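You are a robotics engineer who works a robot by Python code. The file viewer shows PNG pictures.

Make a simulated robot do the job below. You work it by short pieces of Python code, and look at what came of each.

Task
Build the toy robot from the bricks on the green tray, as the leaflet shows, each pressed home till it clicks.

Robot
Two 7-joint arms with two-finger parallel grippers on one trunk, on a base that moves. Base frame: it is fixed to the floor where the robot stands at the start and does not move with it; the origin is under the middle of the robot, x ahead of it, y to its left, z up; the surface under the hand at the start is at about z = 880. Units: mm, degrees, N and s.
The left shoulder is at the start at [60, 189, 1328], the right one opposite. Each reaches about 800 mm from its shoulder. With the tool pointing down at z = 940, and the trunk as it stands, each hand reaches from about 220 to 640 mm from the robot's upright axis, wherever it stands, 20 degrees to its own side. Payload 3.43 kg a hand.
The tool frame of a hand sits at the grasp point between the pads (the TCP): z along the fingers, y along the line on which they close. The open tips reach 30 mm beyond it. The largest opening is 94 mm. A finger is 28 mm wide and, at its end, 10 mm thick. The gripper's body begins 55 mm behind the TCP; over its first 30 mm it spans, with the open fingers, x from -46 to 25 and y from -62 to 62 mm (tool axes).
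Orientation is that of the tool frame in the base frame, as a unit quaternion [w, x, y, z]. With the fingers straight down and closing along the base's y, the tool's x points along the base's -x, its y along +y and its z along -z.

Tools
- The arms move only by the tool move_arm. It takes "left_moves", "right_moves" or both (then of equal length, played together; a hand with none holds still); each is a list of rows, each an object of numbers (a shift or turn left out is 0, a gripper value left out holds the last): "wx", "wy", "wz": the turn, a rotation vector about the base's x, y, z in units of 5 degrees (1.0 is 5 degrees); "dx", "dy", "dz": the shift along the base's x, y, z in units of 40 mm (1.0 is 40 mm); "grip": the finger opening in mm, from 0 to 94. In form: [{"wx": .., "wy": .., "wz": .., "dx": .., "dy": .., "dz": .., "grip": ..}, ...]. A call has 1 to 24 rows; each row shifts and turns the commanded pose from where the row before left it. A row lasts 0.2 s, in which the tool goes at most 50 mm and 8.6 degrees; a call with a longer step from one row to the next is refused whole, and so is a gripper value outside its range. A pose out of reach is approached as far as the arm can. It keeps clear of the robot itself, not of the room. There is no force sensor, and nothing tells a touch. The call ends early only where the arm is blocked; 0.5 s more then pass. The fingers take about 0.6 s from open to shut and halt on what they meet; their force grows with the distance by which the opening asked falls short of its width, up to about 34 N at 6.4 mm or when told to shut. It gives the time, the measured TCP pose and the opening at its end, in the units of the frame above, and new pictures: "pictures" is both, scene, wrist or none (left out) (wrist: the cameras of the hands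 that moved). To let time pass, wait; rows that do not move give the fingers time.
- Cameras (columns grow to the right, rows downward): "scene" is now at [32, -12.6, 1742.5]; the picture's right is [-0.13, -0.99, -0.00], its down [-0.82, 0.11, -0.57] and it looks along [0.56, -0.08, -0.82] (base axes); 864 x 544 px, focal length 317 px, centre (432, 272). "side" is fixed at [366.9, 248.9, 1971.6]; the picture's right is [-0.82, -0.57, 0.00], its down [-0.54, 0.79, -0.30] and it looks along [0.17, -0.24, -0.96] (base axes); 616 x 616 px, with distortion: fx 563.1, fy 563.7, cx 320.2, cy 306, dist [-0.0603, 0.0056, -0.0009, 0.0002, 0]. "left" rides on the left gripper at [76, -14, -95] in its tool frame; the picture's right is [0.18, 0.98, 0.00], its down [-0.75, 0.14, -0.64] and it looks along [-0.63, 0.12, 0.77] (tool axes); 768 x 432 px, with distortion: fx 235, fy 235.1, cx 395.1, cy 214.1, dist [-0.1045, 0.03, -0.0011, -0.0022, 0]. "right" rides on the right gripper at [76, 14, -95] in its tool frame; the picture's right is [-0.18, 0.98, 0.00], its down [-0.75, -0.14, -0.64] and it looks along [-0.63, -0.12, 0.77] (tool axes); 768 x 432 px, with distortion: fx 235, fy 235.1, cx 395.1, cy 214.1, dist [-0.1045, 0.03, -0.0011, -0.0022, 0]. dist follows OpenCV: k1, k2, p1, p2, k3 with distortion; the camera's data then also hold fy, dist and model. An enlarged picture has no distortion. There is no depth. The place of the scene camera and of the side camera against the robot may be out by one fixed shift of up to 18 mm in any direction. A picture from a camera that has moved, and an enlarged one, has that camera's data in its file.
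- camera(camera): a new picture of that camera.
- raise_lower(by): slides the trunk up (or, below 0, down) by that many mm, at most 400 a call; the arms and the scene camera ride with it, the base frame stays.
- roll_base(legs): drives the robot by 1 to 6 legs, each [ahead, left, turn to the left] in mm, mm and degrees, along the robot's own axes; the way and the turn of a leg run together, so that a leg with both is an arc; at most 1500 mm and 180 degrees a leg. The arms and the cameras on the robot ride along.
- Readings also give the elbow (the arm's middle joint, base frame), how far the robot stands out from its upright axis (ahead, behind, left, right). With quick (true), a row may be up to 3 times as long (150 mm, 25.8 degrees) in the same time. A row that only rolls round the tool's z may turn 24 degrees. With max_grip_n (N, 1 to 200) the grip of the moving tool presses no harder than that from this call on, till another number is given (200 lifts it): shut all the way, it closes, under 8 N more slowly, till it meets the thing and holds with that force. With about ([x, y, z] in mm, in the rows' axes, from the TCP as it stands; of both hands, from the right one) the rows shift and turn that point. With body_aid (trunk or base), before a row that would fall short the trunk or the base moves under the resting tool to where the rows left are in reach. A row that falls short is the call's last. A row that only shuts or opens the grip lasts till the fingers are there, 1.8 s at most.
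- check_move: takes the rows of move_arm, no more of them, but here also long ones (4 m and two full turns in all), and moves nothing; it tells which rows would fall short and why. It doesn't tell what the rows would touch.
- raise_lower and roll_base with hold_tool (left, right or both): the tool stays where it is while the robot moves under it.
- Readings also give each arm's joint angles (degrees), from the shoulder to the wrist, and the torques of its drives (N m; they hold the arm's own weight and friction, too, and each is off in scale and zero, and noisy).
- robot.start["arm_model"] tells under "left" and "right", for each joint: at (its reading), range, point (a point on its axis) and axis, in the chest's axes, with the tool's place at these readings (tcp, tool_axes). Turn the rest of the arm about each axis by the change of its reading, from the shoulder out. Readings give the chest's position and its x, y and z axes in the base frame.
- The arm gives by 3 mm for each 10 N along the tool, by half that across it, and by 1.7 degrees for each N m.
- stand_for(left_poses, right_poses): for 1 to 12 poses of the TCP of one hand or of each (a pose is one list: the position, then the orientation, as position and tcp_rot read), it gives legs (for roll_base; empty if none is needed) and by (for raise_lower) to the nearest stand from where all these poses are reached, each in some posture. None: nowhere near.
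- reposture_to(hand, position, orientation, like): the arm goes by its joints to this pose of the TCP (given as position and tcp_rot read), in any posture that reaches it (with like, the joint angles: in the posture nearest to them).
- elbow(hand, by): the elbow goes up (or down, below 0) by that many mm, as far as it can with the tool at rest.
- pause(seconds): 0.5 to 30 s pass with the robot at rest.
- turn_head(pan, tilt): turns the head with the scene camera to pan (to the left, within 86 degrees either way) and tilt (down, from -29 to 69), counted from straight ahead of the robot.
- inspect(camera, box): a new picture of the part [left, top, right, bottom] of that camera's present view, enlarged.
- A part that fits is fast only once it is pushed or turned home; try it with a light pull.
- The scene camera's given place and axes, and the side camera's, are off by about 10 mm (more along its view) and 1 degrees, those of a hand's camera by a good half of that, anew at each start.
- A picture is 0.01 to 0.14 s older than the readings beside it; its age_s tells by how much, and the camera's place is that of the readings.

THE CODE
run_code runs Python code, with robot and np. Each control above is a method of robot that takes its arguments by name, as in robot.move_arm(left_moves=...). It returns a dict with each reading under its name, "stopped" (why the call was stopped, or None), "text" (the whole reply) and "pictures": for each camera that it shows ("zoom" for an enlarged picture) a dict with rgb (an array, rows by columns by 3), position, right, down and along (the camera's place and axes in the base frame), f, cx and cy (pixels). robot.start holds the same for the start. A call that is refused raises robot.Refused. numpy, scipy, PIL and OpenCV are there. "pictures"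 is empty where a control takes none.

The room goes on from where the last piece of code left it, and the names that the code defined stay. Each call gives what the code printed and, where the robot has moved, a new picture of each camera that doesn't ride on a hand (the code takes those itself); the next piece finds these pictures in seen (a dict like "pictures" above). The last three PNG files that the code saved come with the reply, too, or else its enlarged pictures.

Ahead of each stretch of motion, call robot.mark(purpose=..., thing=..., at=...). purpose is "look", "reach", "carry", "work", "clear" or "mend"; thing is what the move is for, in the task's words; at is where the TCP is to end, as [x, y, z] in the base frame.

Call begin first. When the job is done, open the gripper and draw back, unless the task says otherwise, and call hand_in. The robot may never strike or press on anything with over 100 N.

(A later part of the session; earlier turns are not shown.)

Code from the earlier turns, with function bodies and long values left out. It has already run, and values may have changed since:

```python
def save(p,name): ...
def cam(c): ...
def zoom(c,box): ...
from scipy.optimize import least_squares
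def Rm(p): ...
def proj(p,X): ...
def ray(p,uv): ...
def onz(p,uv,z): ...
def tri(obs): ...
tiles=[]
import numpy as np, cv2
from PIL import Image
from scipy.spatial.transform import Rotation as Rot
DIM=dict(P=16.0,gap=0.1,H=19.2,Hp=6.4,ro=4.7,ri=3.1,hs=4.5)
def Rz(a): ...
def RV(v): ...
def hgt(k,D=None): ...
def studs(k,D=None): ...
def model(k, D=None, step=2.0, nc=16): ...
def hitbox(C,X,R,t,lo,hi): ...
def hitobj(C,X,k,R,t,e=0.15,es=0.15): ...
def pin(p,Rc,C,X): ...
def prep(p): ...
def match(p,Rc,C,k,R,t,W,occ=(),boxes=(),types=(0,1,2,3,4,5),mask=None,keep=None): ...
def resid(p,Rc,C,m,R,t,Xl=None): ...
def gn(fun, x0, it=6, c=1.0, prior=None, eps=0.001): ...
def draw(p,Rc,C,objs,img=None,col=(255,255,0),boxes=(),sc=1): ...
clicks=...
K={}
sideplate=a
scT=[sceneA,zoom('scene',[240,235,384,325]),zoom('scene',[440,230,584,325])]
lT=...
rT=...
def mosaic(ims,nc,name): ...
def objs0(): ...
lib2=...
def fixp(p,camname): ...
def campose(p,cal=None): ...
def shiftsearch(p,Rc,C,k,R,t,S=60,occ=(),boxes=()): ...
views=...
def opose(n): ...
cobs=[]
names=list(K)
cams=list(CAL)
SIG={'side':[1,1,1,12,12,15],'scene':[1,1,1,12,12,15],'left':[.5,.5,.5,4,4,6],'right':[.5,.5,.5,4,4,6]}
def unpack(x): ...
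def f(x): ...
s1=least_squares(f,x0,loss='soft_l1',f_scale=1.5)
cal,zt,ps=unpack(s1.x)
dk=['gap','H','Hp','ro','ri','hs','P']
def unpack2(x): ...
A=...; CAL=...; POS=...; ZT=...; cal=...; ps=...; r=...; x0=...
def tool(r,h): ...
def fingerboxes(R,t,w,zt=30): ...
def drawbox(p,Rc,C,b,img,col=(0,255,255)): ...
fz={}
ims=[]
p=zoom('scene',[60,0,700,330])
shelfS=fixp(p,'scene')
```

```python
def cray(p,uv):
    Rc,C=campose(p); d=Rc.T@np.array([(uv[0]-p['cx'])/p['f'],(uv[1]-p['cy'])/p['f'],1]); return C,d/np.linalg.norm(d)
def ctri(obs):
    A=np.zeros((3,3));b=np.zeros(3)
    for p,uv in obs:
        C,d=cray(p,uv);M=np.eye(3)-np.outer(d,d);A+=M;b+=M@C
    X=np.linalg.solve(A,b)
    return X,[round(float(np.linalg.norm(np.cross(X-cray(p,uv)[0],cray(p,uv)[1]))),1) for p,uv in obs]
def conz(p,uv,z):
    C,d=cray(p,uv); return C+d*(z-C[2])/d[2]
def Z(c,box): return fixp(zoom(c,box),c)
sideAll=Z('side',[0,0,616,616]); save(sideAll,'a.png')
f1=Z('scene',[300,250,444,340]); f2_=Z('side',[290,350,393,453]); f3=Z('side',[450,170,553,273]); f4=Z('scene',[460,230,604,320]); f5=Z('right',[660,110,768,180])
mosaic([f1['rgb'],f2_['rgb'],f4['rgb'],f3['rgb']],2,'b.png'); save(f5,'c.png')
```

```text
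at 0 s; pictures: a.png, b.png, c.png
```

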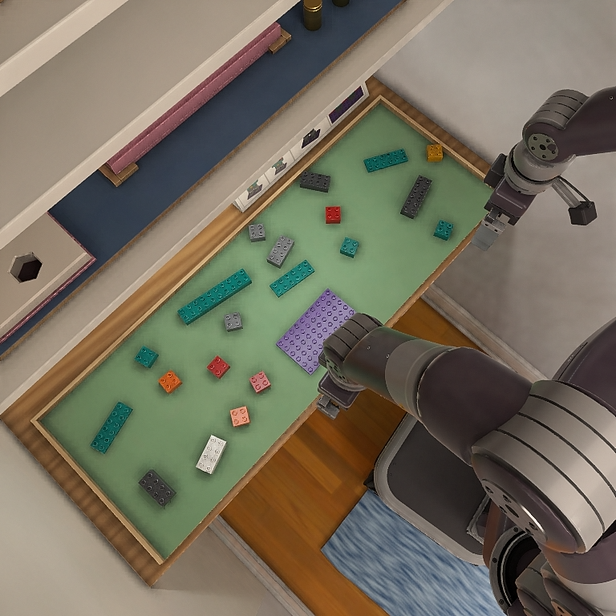

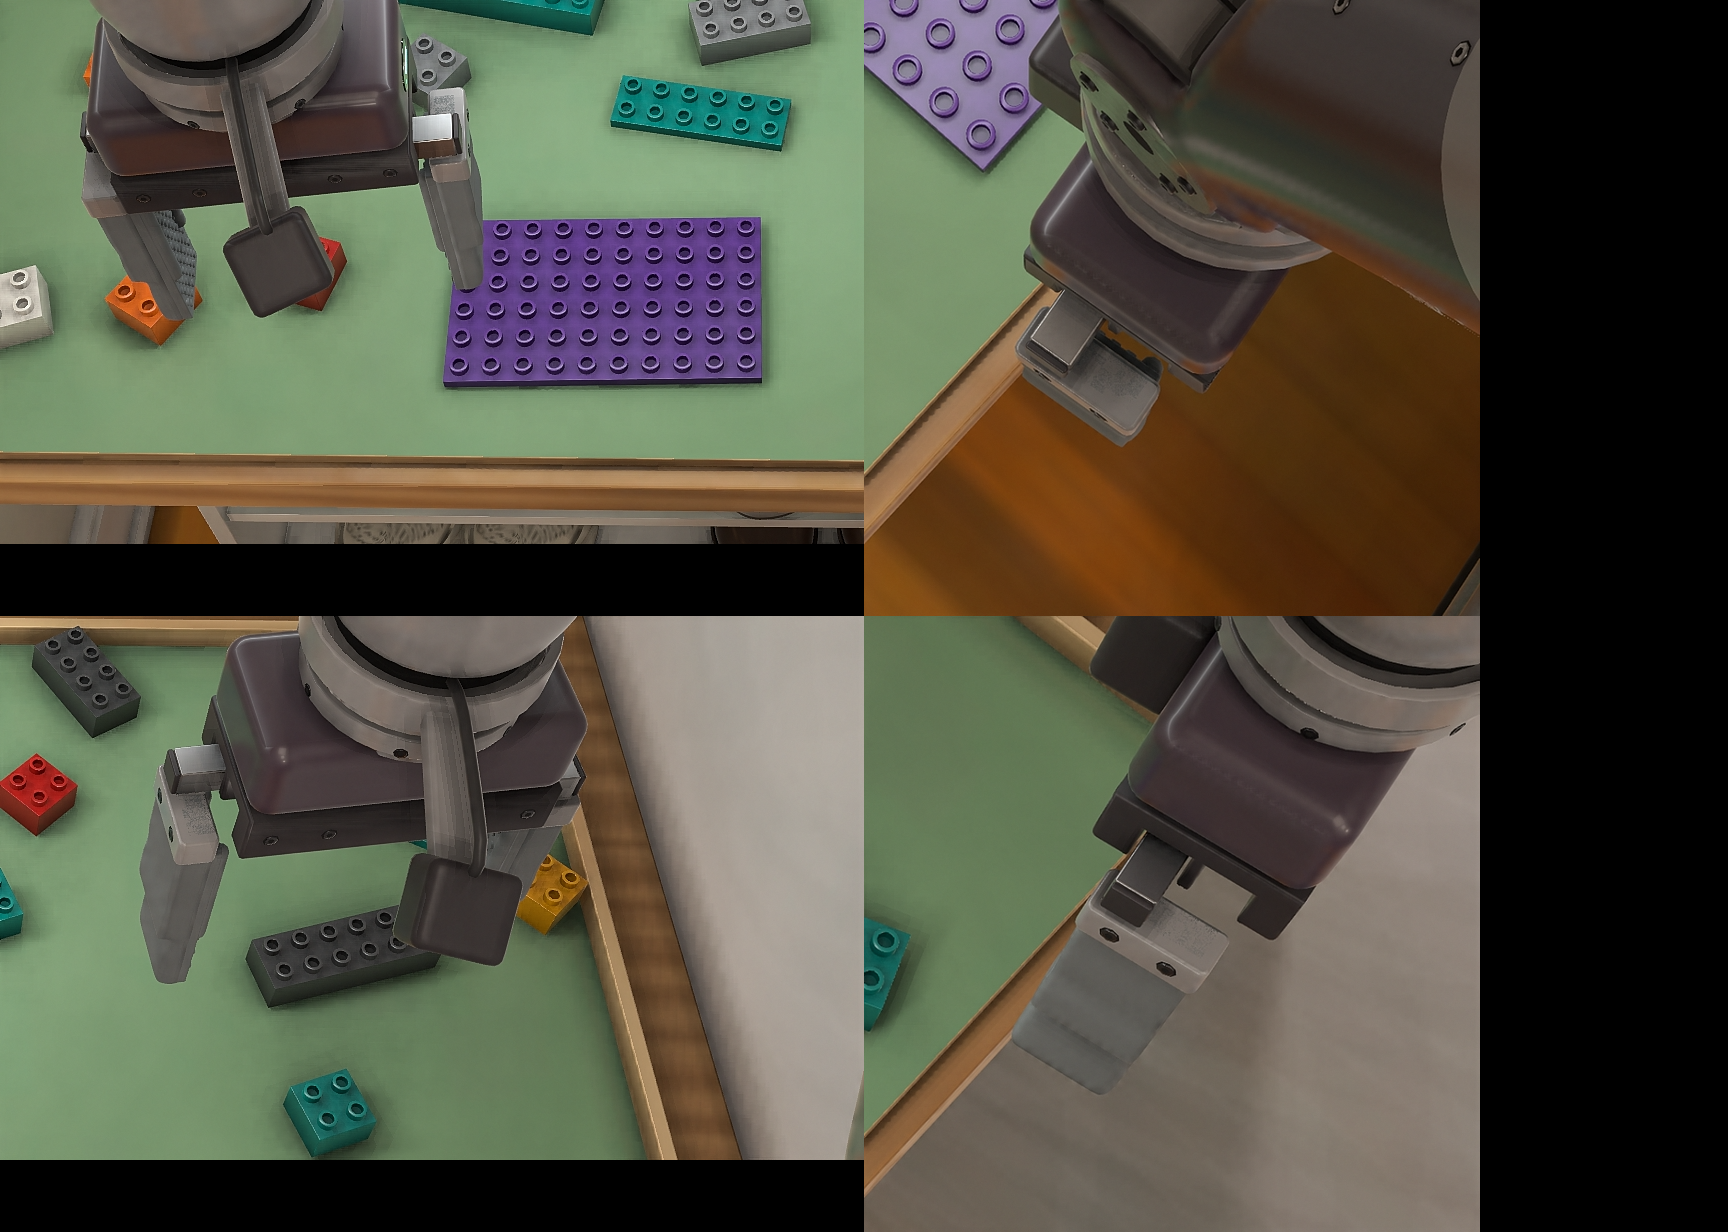

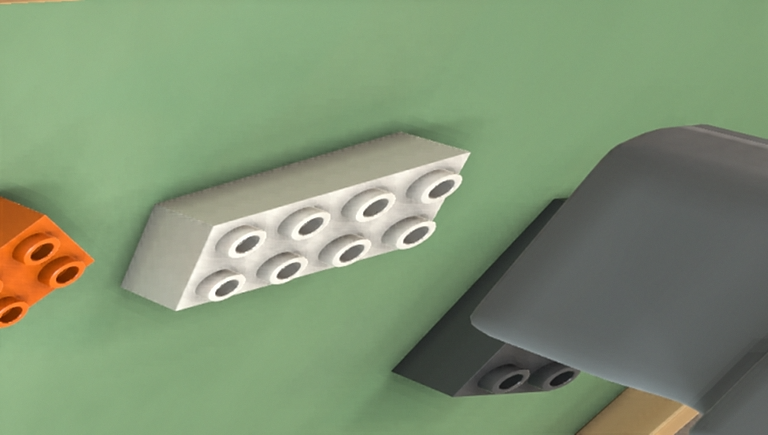

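```python
print('block L',ctri([(shelfS,(347,113)),(sideAll,(117,185))]))
print('block R',ctri([(shelfS,(533,115)),(sideAll,(291,39))]))
print('gold cap',ctri([(shelfS,(556,120)),(sideAll,(312,25))]))
zsh=ctri([(shelfS,(347,113)),(sideAll,(117,185))])[0][2]-10
for q in [(33,152),(300,156),(730,160)]: print('shelf edge',conz(shelfS,q,zsh-5))
for q in [(0,408),(235,196),(445,2)]: print('shelf edge side',conz(sideAll,q,zsh-5))
print('tray far L',ctri([(shelfS,(275,310)),(sideAll,(32,420))]))
for q in [(32,420),(163,562),(381,96)]: print('tray',conz(sideAll,q,915))
for q in [(275,310),(694,440),(708,447),(300,443)]: print('tray sc',conz(shelfS,q,915))
print('table near L',conz(sideAll,(154,588),895),conz(sideAll,(2,418),895),conz(sideAll,(375,78),895))
print('leaflet',ctri([(shelfS,(499,308)),(sideAll,(243,212))]))
print('wall R',conz(shelfS,(708,447),895),conz(shelfS,(672,300),895))
for h in('left','right'):
    R_,t_=tool(robot.start,h)
    pts={'left':[(0,(443,38)),(0,(448,145)),(1,(1038-768,42)),(1,(994-768,129))],'right':[(0,(512,482-435)),(0,(548,556-435)),(1,(1036-768,492-435)),(1,(1029-768,595-435))]}[h]
    for i,q in pts:
        C,d=cray(fz[h][i],q); C=R_.T@(C-t_); d=R_.T@d; print(h,i,'at z=30',C+d*(30-C[2])/d[2],'at y',C+d*((47 if i else -47)-C[1])/d[1])
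R_,t_=tool(robot.start,'right')
for qs,qd in [((160,797-616),(1108-864,934-616)),((171,834-616),(1166-864,969-616)),((243,841-616),None),((158,982-616),(1103-864,1092-616))]:
    if qd: X,e=ctri([(f4,qs),(f3,qd)]); print(R_.T@(X-t_),e)
X,e=ctri([(f4,(243,841-616)),(fz['right'][1],(100,100))])
```

```text
block L (array([ 702.74,  127.  , 1450.55]), [0.2, 0.2])
block R (array([ 666.31, -138.79, 1447.67]), [1.8, 1.8])
gold cap (array([ 660.65, -173.05, 1442.06]), [0.9, 0.9])
shelf edge [ 676.8   550.6  1435.55]
shelf edge [ 620.53  188.04 1435.55]
shelf edge [ 537.24 -388.54 1435.55]
shelf edge side [ 645.26  369.86 1435.55]
shelf edge side [ 599.14   60.19 1435.55]
shelf edge side [ 550.01 -300.27 1435.55]
tray far L (array([862.08, 478.25, 910.64]), [1.3, 1.3])
tray [860.8  476.21 915.  ]
tray [499.19 523.81 915.  ]
tray [ 716.54 -517.18  915.  ]
tray sc [856.84 476.74 915.  ]
tray sc [ 359.46 -467.29  915.  ]
tray sc [ 340.26 -490.31  915.  ]
tray sc [460.78 360.38 915.  ]
table near L [487.88 570.74 895.  ] [920.55 511.04 895.  ] [ 762.66 -566.16  895.  ]
leaflet (array([ 805.5 , -106.72,  896.48]), [0.3, 0.3])
wall R [ 347.92 -501.89  895.  ] [ 775.67 -580.38  895.  ]
left 0 at z=30 [  4.04 -52.97  30.  ] at y [ 15.49 -47.    10.53]
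left 0 at z=30 [-27.06 -53.29  30.  ] at y [ -9.98 -47.     9.66]
left 1 at z=30 [ 4.04 52.66 30.  ] at y [10.1 47.  19.7]
left 1 at z=30 [-26.35  52.6   30.  ] at y [-17.85  47.    19.8 ]
right 0 at z=30 [  5.39 -49.69  30.  ] at y [  8.22 -47.    24.56]
right 0 at z=30 [-18.62 -49.13  30.  ] at y [-15.53 -47.    25.65]
right 1 at z=30 [ 5.84 54.48 30.  ] at y [17.95 47.    6.63]
right 1 at z=30 [-23.04  54.35  30.  ] at y [-5.89 47.    6.96]
[ -8.79  65.13 -59.16] [0.3, 0.3]
[  6.23  65.58 -60.17] [0.1, 0.1]
[11.8  59.22 16.2 ] [0.5, 0.5]
at 0 s; pictures: none, as the robot has not moved
```

```python
g1=Z('side',[480,90,616,250]); g2=Z('scene',[455,190,599,300]); g3=Z('left',[0,200,300,432])
print(g1['f'],g2['f'])
Rr,tr=tool(robot.start,'right')
ims=[]
for p in (g1,g2):
    im=p['rgb'].copy()
    for s in(1,-1): drawbox(p,*campose(p),(Rr,tr,(-14,s*47,-20),(14,s*57,30)),im)
    drawbox(p,*campose(p),(Rr,tr,(-46,-62,-85),(25,62,-55)),im,(255,255,0))
    drawbox(p,*campose(p),(Rr,tr,(74,12,-97),(78,16,-93)),im,(255,0,0))
    ims.append(cv2.resize(im,None,fx=1.5,fy=1.5,interpolation=cv2.INTER_CUBIC))
Image.fromarray(ims[0]).save('a.png');Image.fromarray(ims[1]).save('b.png')
```

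```text
2104.1 1569.4
at 0 s; pictures: a.png, b.png
```

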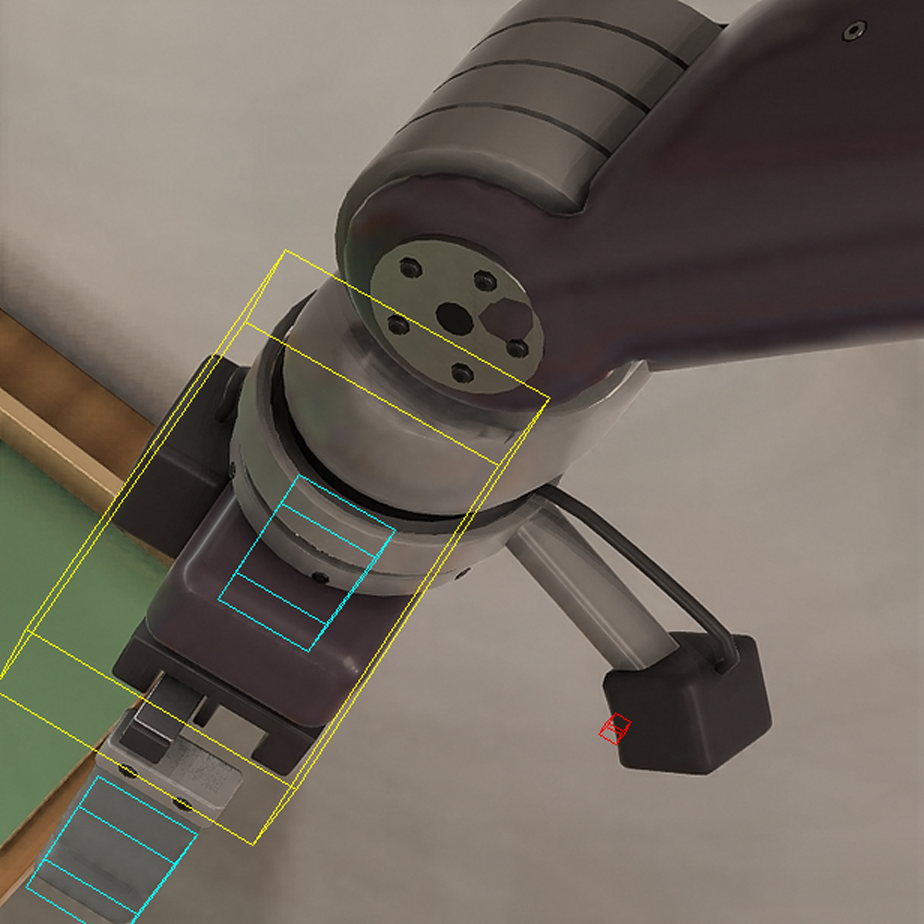

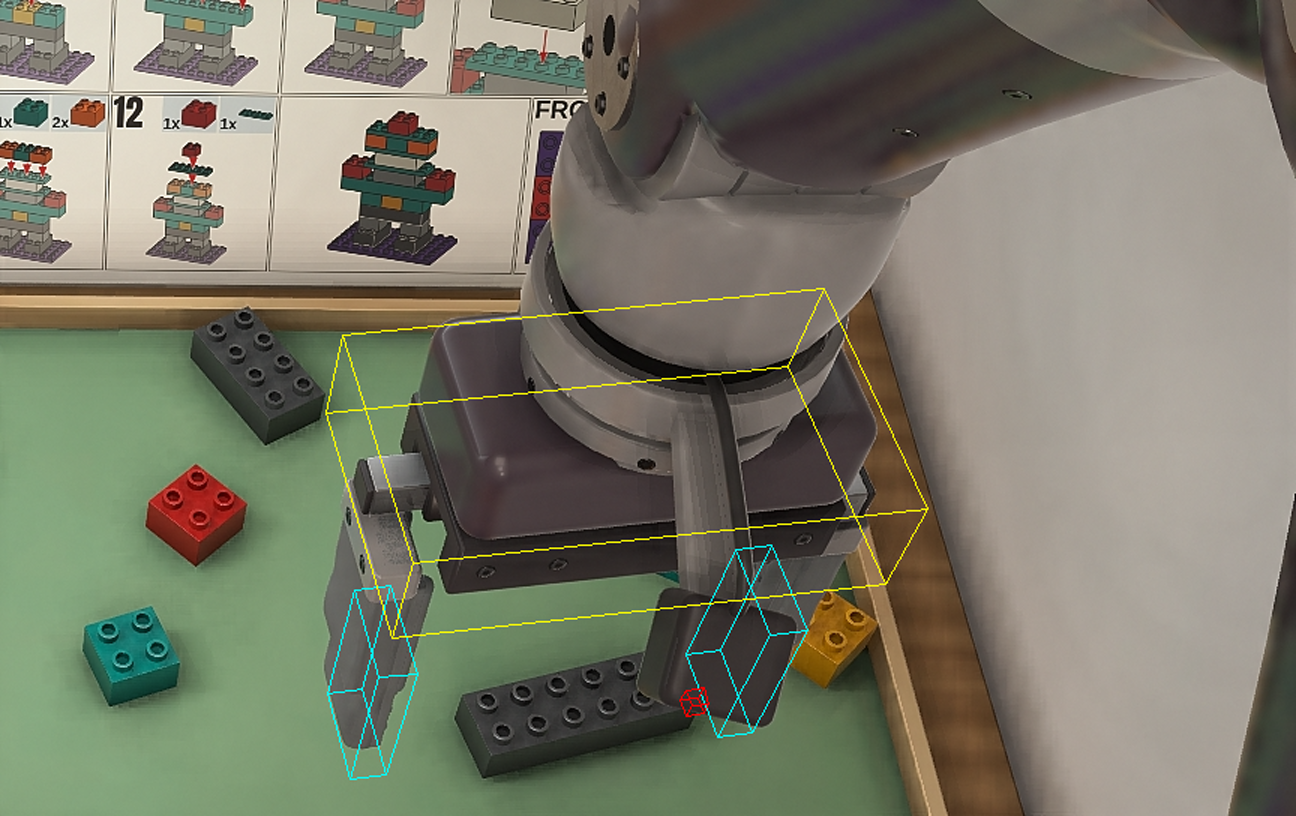

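```python
def T2(qd,qs):
    X,e=ctri([(g1,(np.array(qd)+.5)/1.5-.5),(g2,(np.array(qs)+.5)/1.5-.5)]); return Rr.T@(X-tr),e
print('joint6 disc',T2((454,318),(609,35)))
print('ring screw',T2((321,577),(531,386)),T2((464,574),(646,464)))
print('rail corner',T2((288,776),(448,593)))
print('mount screws',T2((127,771),(349,516)),T2((182,804),(361,563)))
am=robot.start['arm_model']['right']; print(np.array(am['tool_axes'])@(np.array(am['point'][5])-am['tcp']), am['axis'][5])
print(np.array(am['tcp'])+robot.start['chest position'],tr)
```

```text
joint6 disc (array([  -4.85,   37.52, -213.96]), [0.2, 0.2])
ring screw (array([   3.  ,   34.74, -118.4 ]), [0.2, 0.2]) (array([  28.43,   16.06, -118.69]), [0.1, 0.1])
rail corner (array([ 22.74,  49.9 , -68.11]), [0.1, 0.1])
mount screws (array([ -8.69,  65.43, -59.99]), [0.0, 0.0]) (array([  6.18,  65.94, -60.61]), [0.1, 0.1])
[   0.03   -0.04 -205.  ] [0.1099, 0.9939, 0.0005]
[ 348.9 -220.5 1226.6] [ 349.5 -220.8 1224.3]
at 0 s; pictures: none, as the robot has not moved
```

```python
tipv=[Z('left',[235,150,363,222]),Z('left',[420,180,548,252]),Z('right',[250,170,378,242]),Z('right',[440,140,568,212])]
mosaic([cv2.resize(p['rgb'][:, 150:600],None,fx=2,fy=2,interpolation=cv2.INTER_CUBIC) for p in tipv],2,'a.png')
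```

```text
at 0 s; pictures: a.png
```

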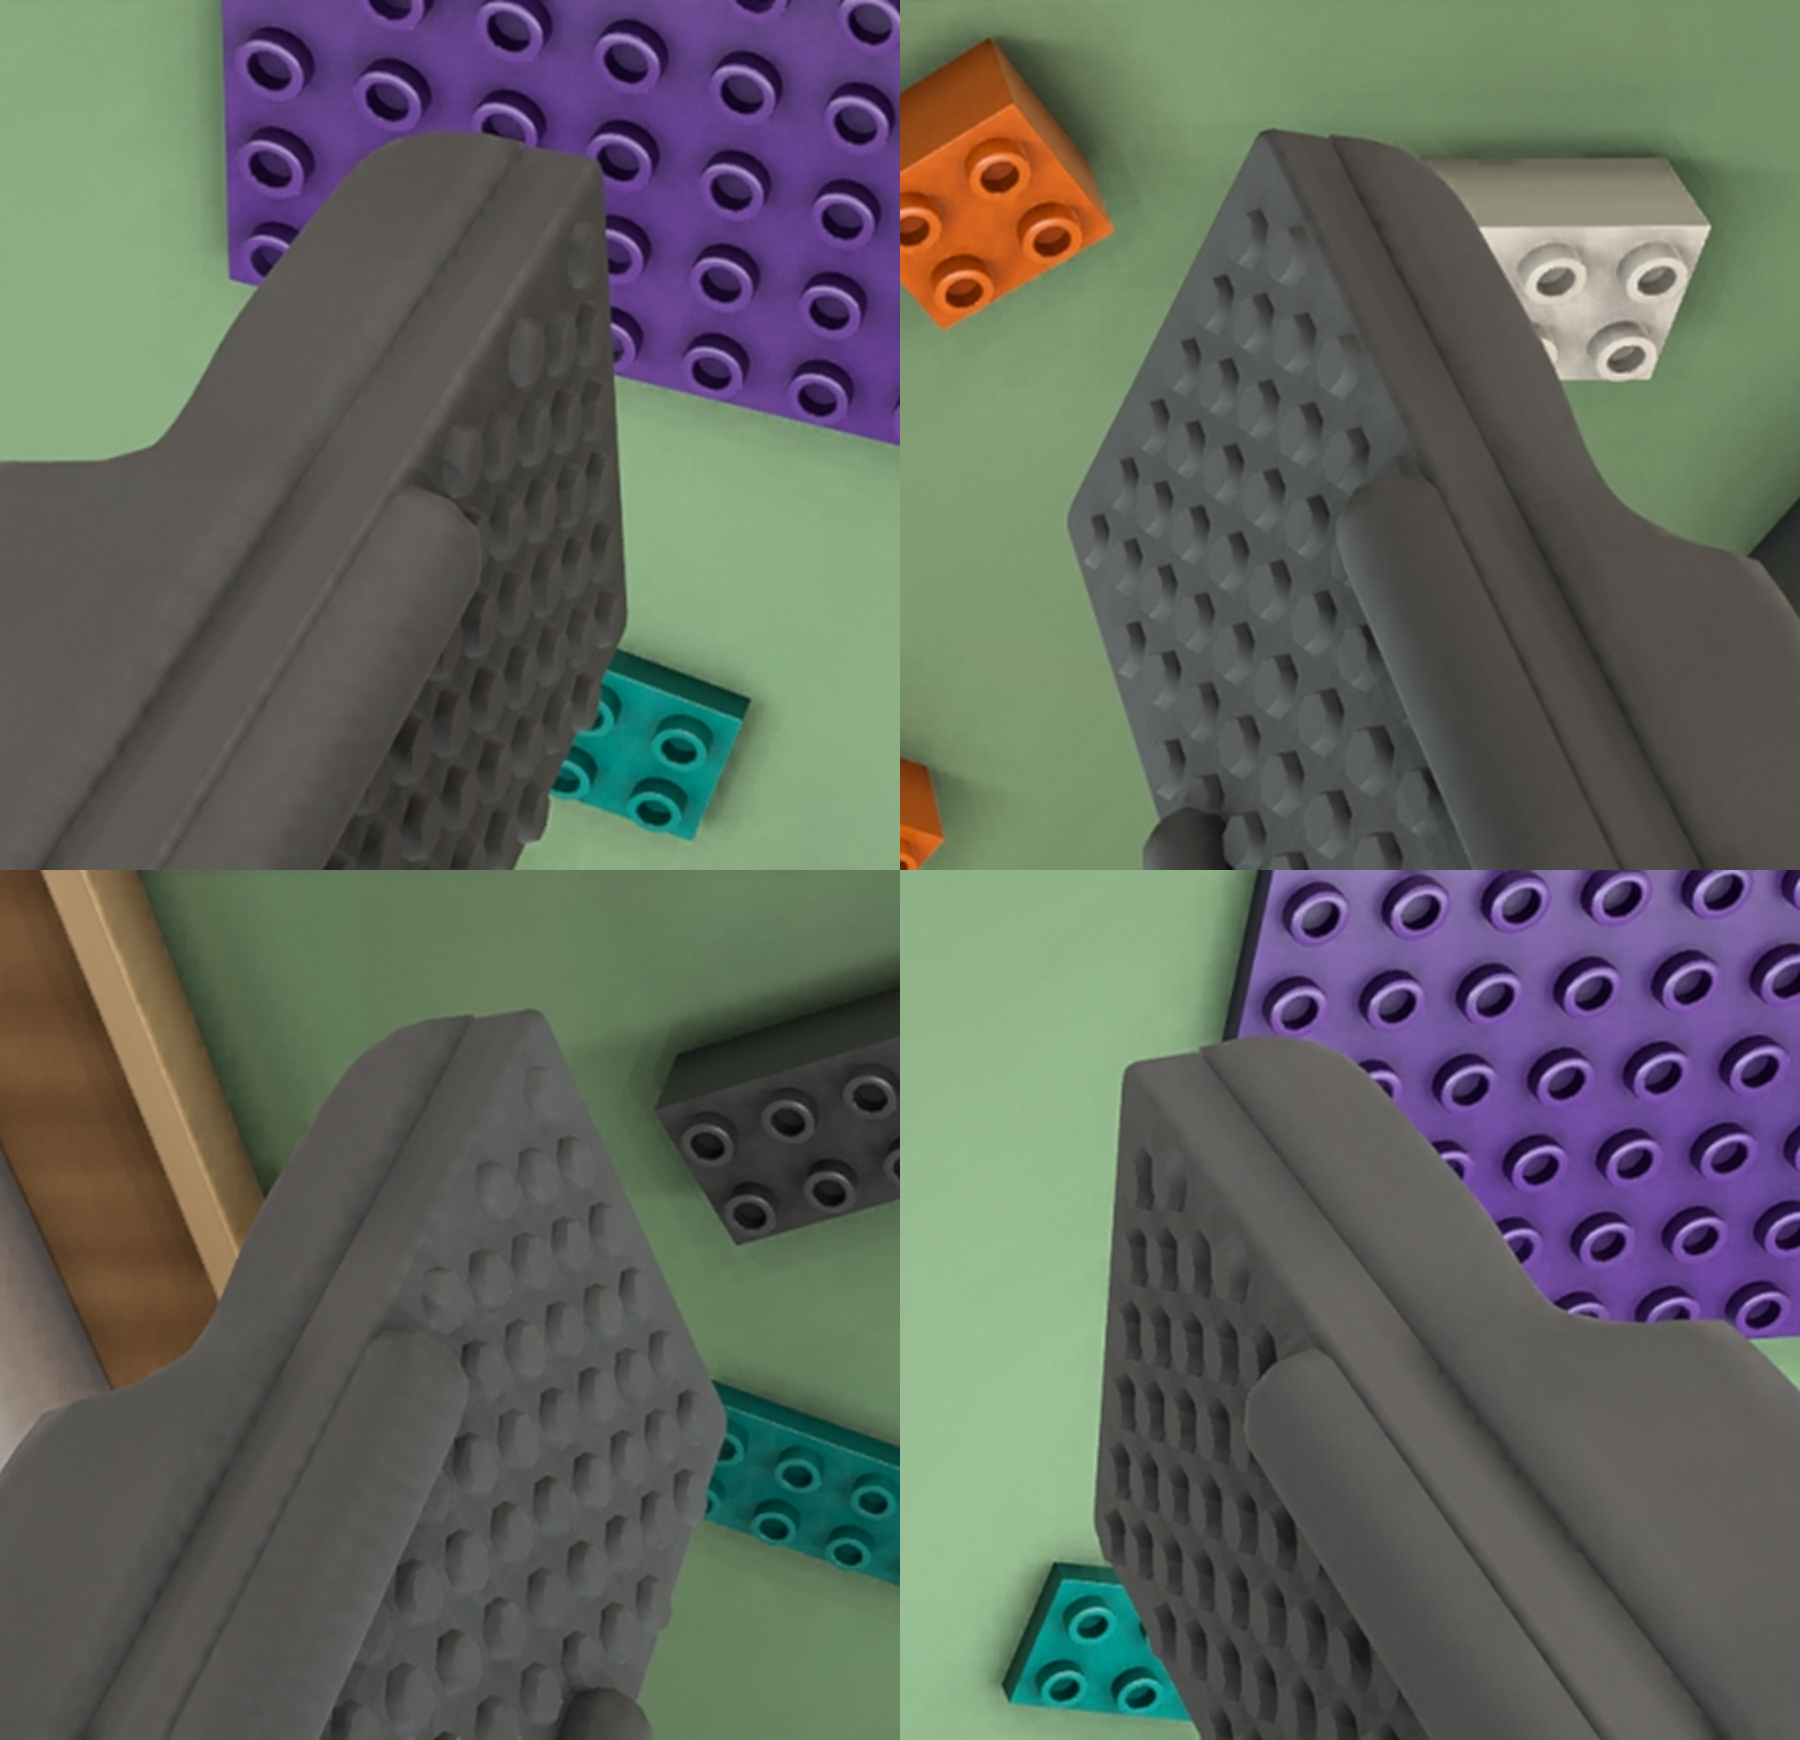

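```python
def cv_(q,i): return np.array([(q[0]-(i%2)*900+.5)/2-.5+150,(q[1]-(i//2)*870+.5)/2-.5])
tipobs=[]
for i,(h,s,qn,qf) in enumerate([('left',-1,(600,158),(628,625)),('left',1,(1262,127),(1065,520)),('right',-1,(541,1007),(729,1420)),('right',1,(1125,1064),(1093,1528))]):
    tipobs.append((tipv[i],h,s,1,cv_(qn,i),robot.start)); tipobs.append((tipv[i],h,s,-1,cv_(qf,i),robot.start))
# hand cameras alone
for h in('left','right'):
    def ft(x):
        r=[]
        for p,hh,s,sx,uv,rd in tipobs:
            if hh!=h: continue
            R_,t_=tool(rd,h); r+=list((pin(p,*campose(p,{h:x[:6]}),R_@np.array([sx*x[6],s*(rd[h+'_width']/2+x[7]),30])+t_)-uv)/1.5)
        return np.array(r+list(x[:3]/0.5)+list(x[3:6]/20)+[(x[6]-14)/1,(x[7]-0.5)/1.5])
    s=least_squares(ft,np.array([0,0,0,0,0,0,14,0.])); print(h,s.x,s.fun)
```

```text
left [  0.02   0.12   0.15   4.13 -10.66   8.48  13.73   0.83] [ 0.29  0.14 -0.34 -0.01  0.08 -0.17 -0.08  0.03  0.04  0.24  0.31  0.21 -0.53  0.42 -0.27  0.22]
right [-0.17  0.07  0.06 -5.42 -5.53  7.82 13.78  0.78] [-0.3   0.04  0.34 -0.03  0.28  0.09 -0.33 -0.12 -0.35  0.14  0.12 -0.27 -0.28  0.39 -0.22  0.19]
at 0 s; pictures: none, as the robot has not moved
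```

```python
DIM['P']=16.0
def fullBA(W,it=4):
    global CAL,ZT,POS
    M=[]
    for p,ns in views:
        Rc,C=campose(p)
        for n in ns:
            m=match(p,Rc,C,*opose(n),W)
            if m: M.append((p,n,m))
    return M
DIM['P']=15.77
M=fullBA(2)
def f3_(x):
    cal,zt,D,ps=unpack2(x); mod={k:model(k,D)[0] for k in set(K.values())}; r=[];w=[]; cp={}
    for p,n,m in M:
        if id(p) not in cp: cp[id(p)]=campose(p,cal)
        r.append(resid(p,*cp[id(p)],m,Rz(ps[n][2]),np.array([*ps[n][:2],zt]),mod[K[n]][m['idx']])); w.append(m['w']*0.3)
    rr=[]
    for p,hh,s,sx,uv,rd in tipobs:
        R_,t_=tool(rd,hh); rr+=list((pin(p,*campose(p,cal),R_@np.array([sx*13.75,s*(rd[hh+'_width']/2+0.8),30])+t_)-uv)/100)
    r.append(np.array(rr)); w.append(np.full(len(rr),(100/3.)**2))
    return np.concatenate(r),np.concatenate(w)
SIG['left']=SIG['right']=[.5,.5,.5,12,12,12]; SIG['side']=SIG['scene']=[1,1,1,20,20,20]
x0=np.concatenate([CAL[c] for c in cams]+[[ZT],[DIM[k] for k in dk]]+[POS[n] for n in names])
xp=x0.copy(); xp[:24]=0; sg=np.concatenate([SIG[c] for c in cams]+[[100],[1,1,1,1,1,1,0.5]]+[[100]*3]*len(names))
x,A=gn(f3_,x0,it=8,c=0.7,prior=(xp,sg))
cal,zt,D,ps=unpack2(x); print(cal,zt,D,np.sqrt(np.diag(np.linalg.inv(A)))[24:35]); print(f3_(x)[0][-16:]*100)
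```

```text
{'side': array([-0.07,  0.02,  0.65,  8.05,  6.54,  7.77]), 'scene': array([ -0.41,   0.04,   0.35,  -1.02,  13.84, -11.79]), 'left': array([  0.2 ,  -0.02,   0.08,   3.74, -11.09,   8.46]), 'right': array([-0.84,  0.43,  0.15, -4.45, -3.93,  8.02])} 886.7922642982127 {'P': np.float64(16.013921027858732), 'gap': np.float64(0.26675049457292466), 'H': np.float64(18.630451170325994), 'Hp': np.float64(5.716201281472371), 'ro': np.float64(4.5746727995318395), 'ri': np.float64(2.906897393605848), 'hs': np.float64(4.19817042394592)} [0.42 0.01 0.05 0.05 0.01 0.01 0.02 0.01 0.42 0.38 0.08]
[ 0.59  0.73 -0.32  0.68  0.08 -0.84 -0.52 -0.72 -0.33 -0.25  0.25  0.69 -0.37 -0.83  0.46  0.39]
at 0 s; pictures: none, as the robot has not moved
```

```python
CAL={c:cal[c].copy() for c in cams}; ZT=zt; DIM.update({k:float(v) for k,v in D.items()}); POS={n:ps[n].copy() for n in names}
TA=-8.1
def uvf(X): return (Rz(-TA)@np.array([X[0],X[1],0]))[:2]
for n in names: print(n,POS[n],uvf(POS[n]))
zsh=ctri([(shelfS,(347,113)),(sideAll,(117,185))])[0][2]; print(zsh)
for q in [(33,152),(300,156),(730,160)]: print('shelf edge',uvf(conz(shelfS,q,zsh-15)))
for q in [(0,408),(235,196),(445,2)]: print('shelf edge side',uvf(conz(sideAll,q,zsh-15)))
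ue=uvf(conz(sideAll,(235,196),zsh-15))[0]
for q in [(300,168),(500,170)]:
    C,d=cray(shelfS,q); n_=Rz(TA)[:,0]; print('shelf lower edge',C+d*(ue-C@n_)/(d@n_))
for q in [(32,420),(163,562),(381,96)]: print('tray',uvf(conz(sideAll,q,899)))
print('table',[uvf(conz(sideAll,q,880)) for q in [(154,588),(2,418),(375,78)]],uvf(conz(shelfS,(708,447),880)))
print('base front',[uvf(conz(sideAll,q,250)) for q in [(375,480),(410,425)]])
def quat(yaw):
    R=Rz(yaw)@np.diag([-1.,1,-1]); q=Rot.from_matrix(R).as_quat(); return [float(q[3]),float(q[0]),float(q[1]),float(q[2])]
Lp=[[*map(float,POS[n][:2]),915]+quat(-90) for n in ['dk4L','tpL','teL','te10','gyL','redL2']]+[[520,20,z]+quat(-97) for z in (930,1130)]
Rp=[[*map(float,POS[n][:2]),915]+quat(0) for n in ['gyR','dk4R','yel','teR1','tpR','gy4']]+[[520,20,z]+quat(83) for z in (930,1130)]
r=robot.stand_for(left_poses=Lp,right_poses=Rp); print(r['text'])
```

```text
tpR [ 622.56 -391.5  -126.89] [ 671.51 -299.88]
yel [ 541.93 -466.66 -142.75] [ 602.27 -385.65]
dk6 [ 516.8  -349.25   98.06] [ 560.86 -272.95]
teR1 [ 426.02 -315.33 -168.06] [ 466.2  -252.15]
dk4R [ 719.74 -252.24 -157.13] [ 748.1  -148.31]
redR [ 641.27 -207.98 -143.85] [ 664.17 -115.55]
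teR2 [ 569.01 -165.29 -167.49] [586.63 -83.47]
gyR [ 750.48  -79.47 -135.49] [754.19  27.06]
gy4 [683.61 -73.79  97.17] [687.18  23.26]
tpM [ 629.39  -40.55 -107.33] [628.82  48.54]
te10 [ 734.44   85.56 -109.15] [715.05 188.19]
gyL [ 670.7   106.88 -131.12] [648.95 200.31]
redL1 [637.19 197.76 175.19] [602.96 285.57]
redL2 [ 551.69  174.2  -114.23] [521.64 250.2 ]
teL [ 767.52  264.2  -174.31] [722.63 369.71]
or1 [697.01 275.24 167.  ] [651.28 370.71]
tpL [735.32 408.33  96.51] [670.45 507.86]
or2 [ 543.06  249.66 -129.53] [502.47 323.69]
wh [543.88 336.42 101.32] [491.05 409.7 ]
dk4L [589.69 441.94 173.85] [521.54 520.62]
base [517.28  19.9  -96.48] [509.31  92.59]
1442.1698797202534
shelf edge [592.55 650.02]
shelf edge [588.82 277.45]
shelf edge [ 589.11 -313.82]
shelf edge side [587.28 464.03]
shelf edge side [586.11 146.19]
shelf edge side [ 589.33 -223.16]
shelf lower edge [ 620.1   197.35 1411.35]
shelf lower edge [ 580.5   -80.9  1411.26]
tray [788.16 602.17]
tray [418.03 597.27]
tray [ 788.11 -416.66]
table [array([399.74, 642.34]), array([842.46, 645.43]), array([ 840.95, -458.23])] [ 414.83 -454.45]
base front [array([180.99, 194.72]), array([209.17,  -1.06])]
legs: [[300.0, 0.0, 0.0]]
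by: -100.0
at 0 s; pictures: scene, side
```

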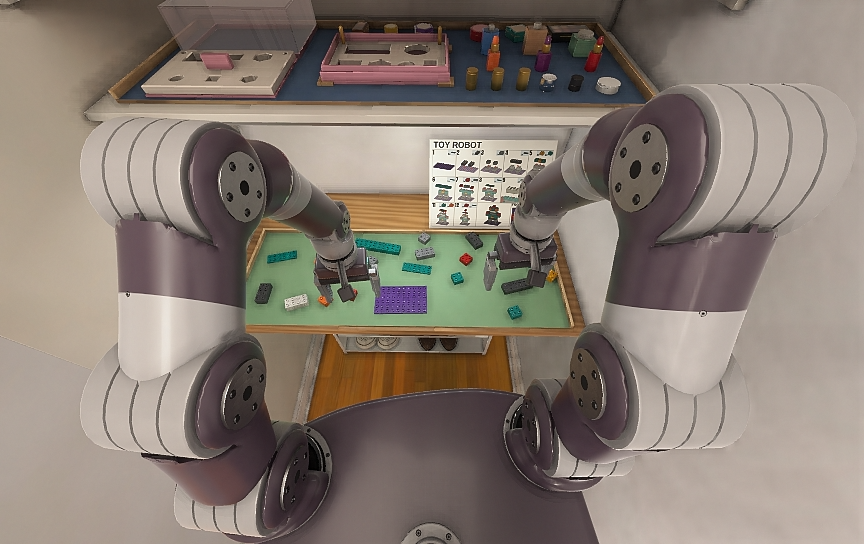

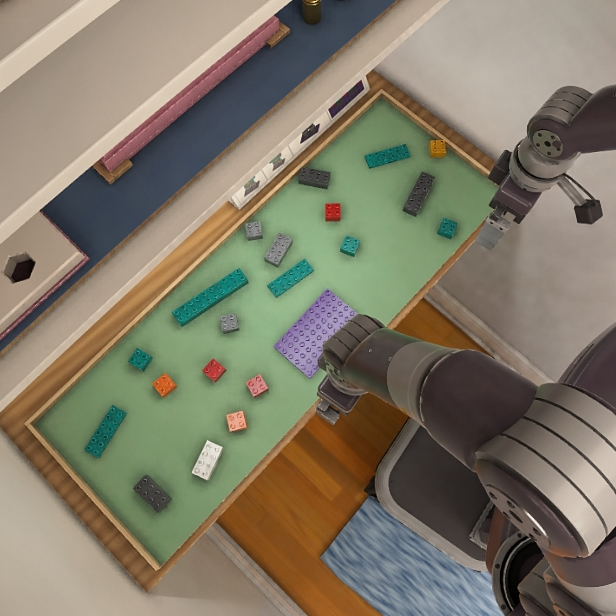

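```python
y1=Z('side',[385,90,488,193]); y2=Z('right',[235,100,363,172]); y3=Z('left',[0,90,128,240]); y4=Z('side',[330,50,433,153])
def tpt(u,v,z): return Rz(TA)@np.array([u,v,0])+np.array([0,0,z])
def dline(p,im,A,B,col,sc=1):
    U=(pin(p,*campose(p),np.array([A,B]))+.5)*sc-.5; cv2.line(im,tuple(int(v) for v in U[0].round()),tuple(int(v) for v in U[1].round()),col,1)
ims=[]
for p in (y1,y4,f4,y2):
    im=p['rgb'].copy()
    dline(p,im,tpt(420,-411,ZT),tpt(780,-411,ZT),(255,0,0))
    dline(p,im,tpt(420,-411,ZT+12),tpt(780,-411,ZT+12),(0,0,255))
    dline(p,im,tpt(420,-456,880),tpt(840,-456,880),(255,0,255))
    dline(p,im,tpt(782,-411,ZT),tpt(782,100,ZT),(255,0,0))
    dline(p,im,tpt(782,-411,ZT+12),tpt(782,100,ZT+12),(0,0,255))
    ims.append(draw(p,*campose(p),objs0(),img=im))
mosaic(ims,2,'a.png')
```

```text
at 0 s; pictures: a.png
```

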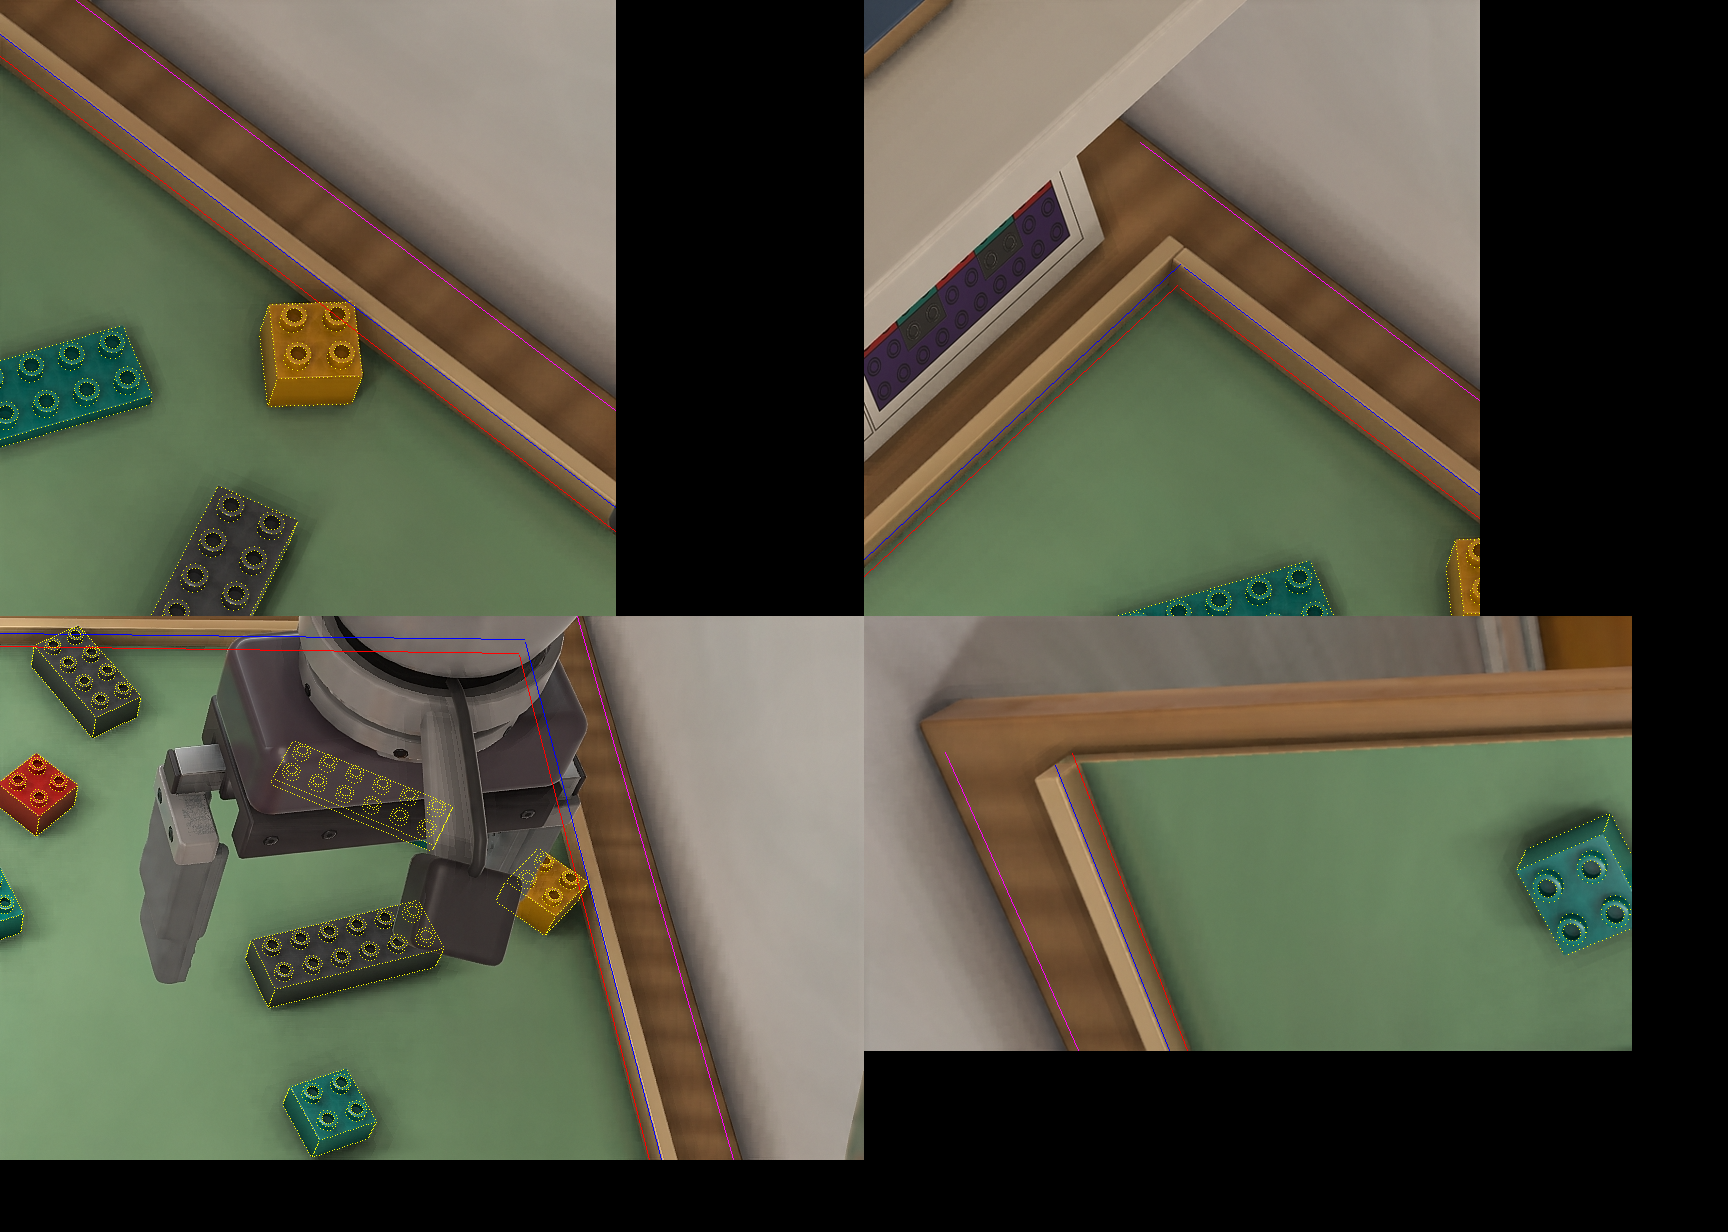

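```python
import pickle
robot.mark(purpose="reach",thing="dark 2x4 bricks for the feet",at=[612,124,1025])
r=robot.raise_lower(by=-140); print(r['text'])
if not r['stopped']:
    r=robot.roll_base(legs=[[196,78,-8.1]]); print(r['text'])
last=r
```

```text
time: 2.2
left_position: [396.3, 114.3, 1025.6]
left_tcp_rot: [-0.001, 0.001, 1.0, -0.001]
left_width: 94.1
left_joint angles: [-12.5, 18.6, 18.4, 111.6, 0.0, 31.6, 12.5]
left_joint torques: [-0.09, -10.63, -8.06, -3.94, -0.03, -0.05, 0.01]
left_elbow: [229.0, 150.3, 1446.3]
right_position: [351.3, -220.9, 1086.4]
right_tcp_rot: [-0.001, 0.0, 1.0, 0.001]
right_width: 94.0
right_joint angles: [6.4, 1.4, 20.5, 119.4, 0.1, 38.7, -6.4]
right_joint torques: [-0.78, -7.13, -6.47, -4.02, 0.03, -0.01, 0.06]
right_elbow: [154.8, -198.7, 1482.6]
trunk travel left (down, up): [-760.0, 230.0]
robot x, y, heading: [0.5, -0.7, 0.2]
stands out: [447.0, 230.0, 267.0, 283.0]
chest position: [0.7, -0.4, 1188.7]
chest axes: [[1.0, 0.0, -0.001], [0.0, 1.0, 0.0003], [0.001, -0.0003, 1.0]]
head pan, tilt: [-7.7, 55.3]
time: 4.5
left_position: [608.8, 122.9, 1025.1]
left_tcp_rot: [0.0, 0.07, 0.998, 0.0]
left_width: 94.1
left_joint angles: [-12.5, 18.6, 18.4, 111.6, 0.0, 31.5, 12.5]
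left_joint torques: [-0.42, -11.4, -7.96, -3.28, -0.07, -0.07, 0.05]
left_elbow: [448.9, 181.7, 1447.0]
right_position: [514.2, -202.1, 1084.7]
right_tcp_rot: [-0.001, 0.069, 0.998, 0.001]
right_width: 94.0
right_joint angles: [6.3, 1.3, 20.6, 119.7, 0.1, 38.5, -6.4]
right_joint torques: [-0.13, -7.67, -6.49, -3.59, 0.05, 0.01, 0.03]
right_elbow: [323.7, -155.2, 1483.5]
trunk travel left (down, up): [-760.0, 230.0]
robot x, y, heading: [202.1, 68.4, -7.9]
stands out: [446.0, 263.0, 267.0, 283.0]
chest position: [201.6, 64.2, 1187.7]
chest axes: [[0.9901, -0.1401, -0.0011], [0.1401, 0.9901, 0.0003], [0.001, -0.0004, 1.0]]
head pan, tilt: [-7.7, 55.3]
at 4 s; pictures: scene, side
```

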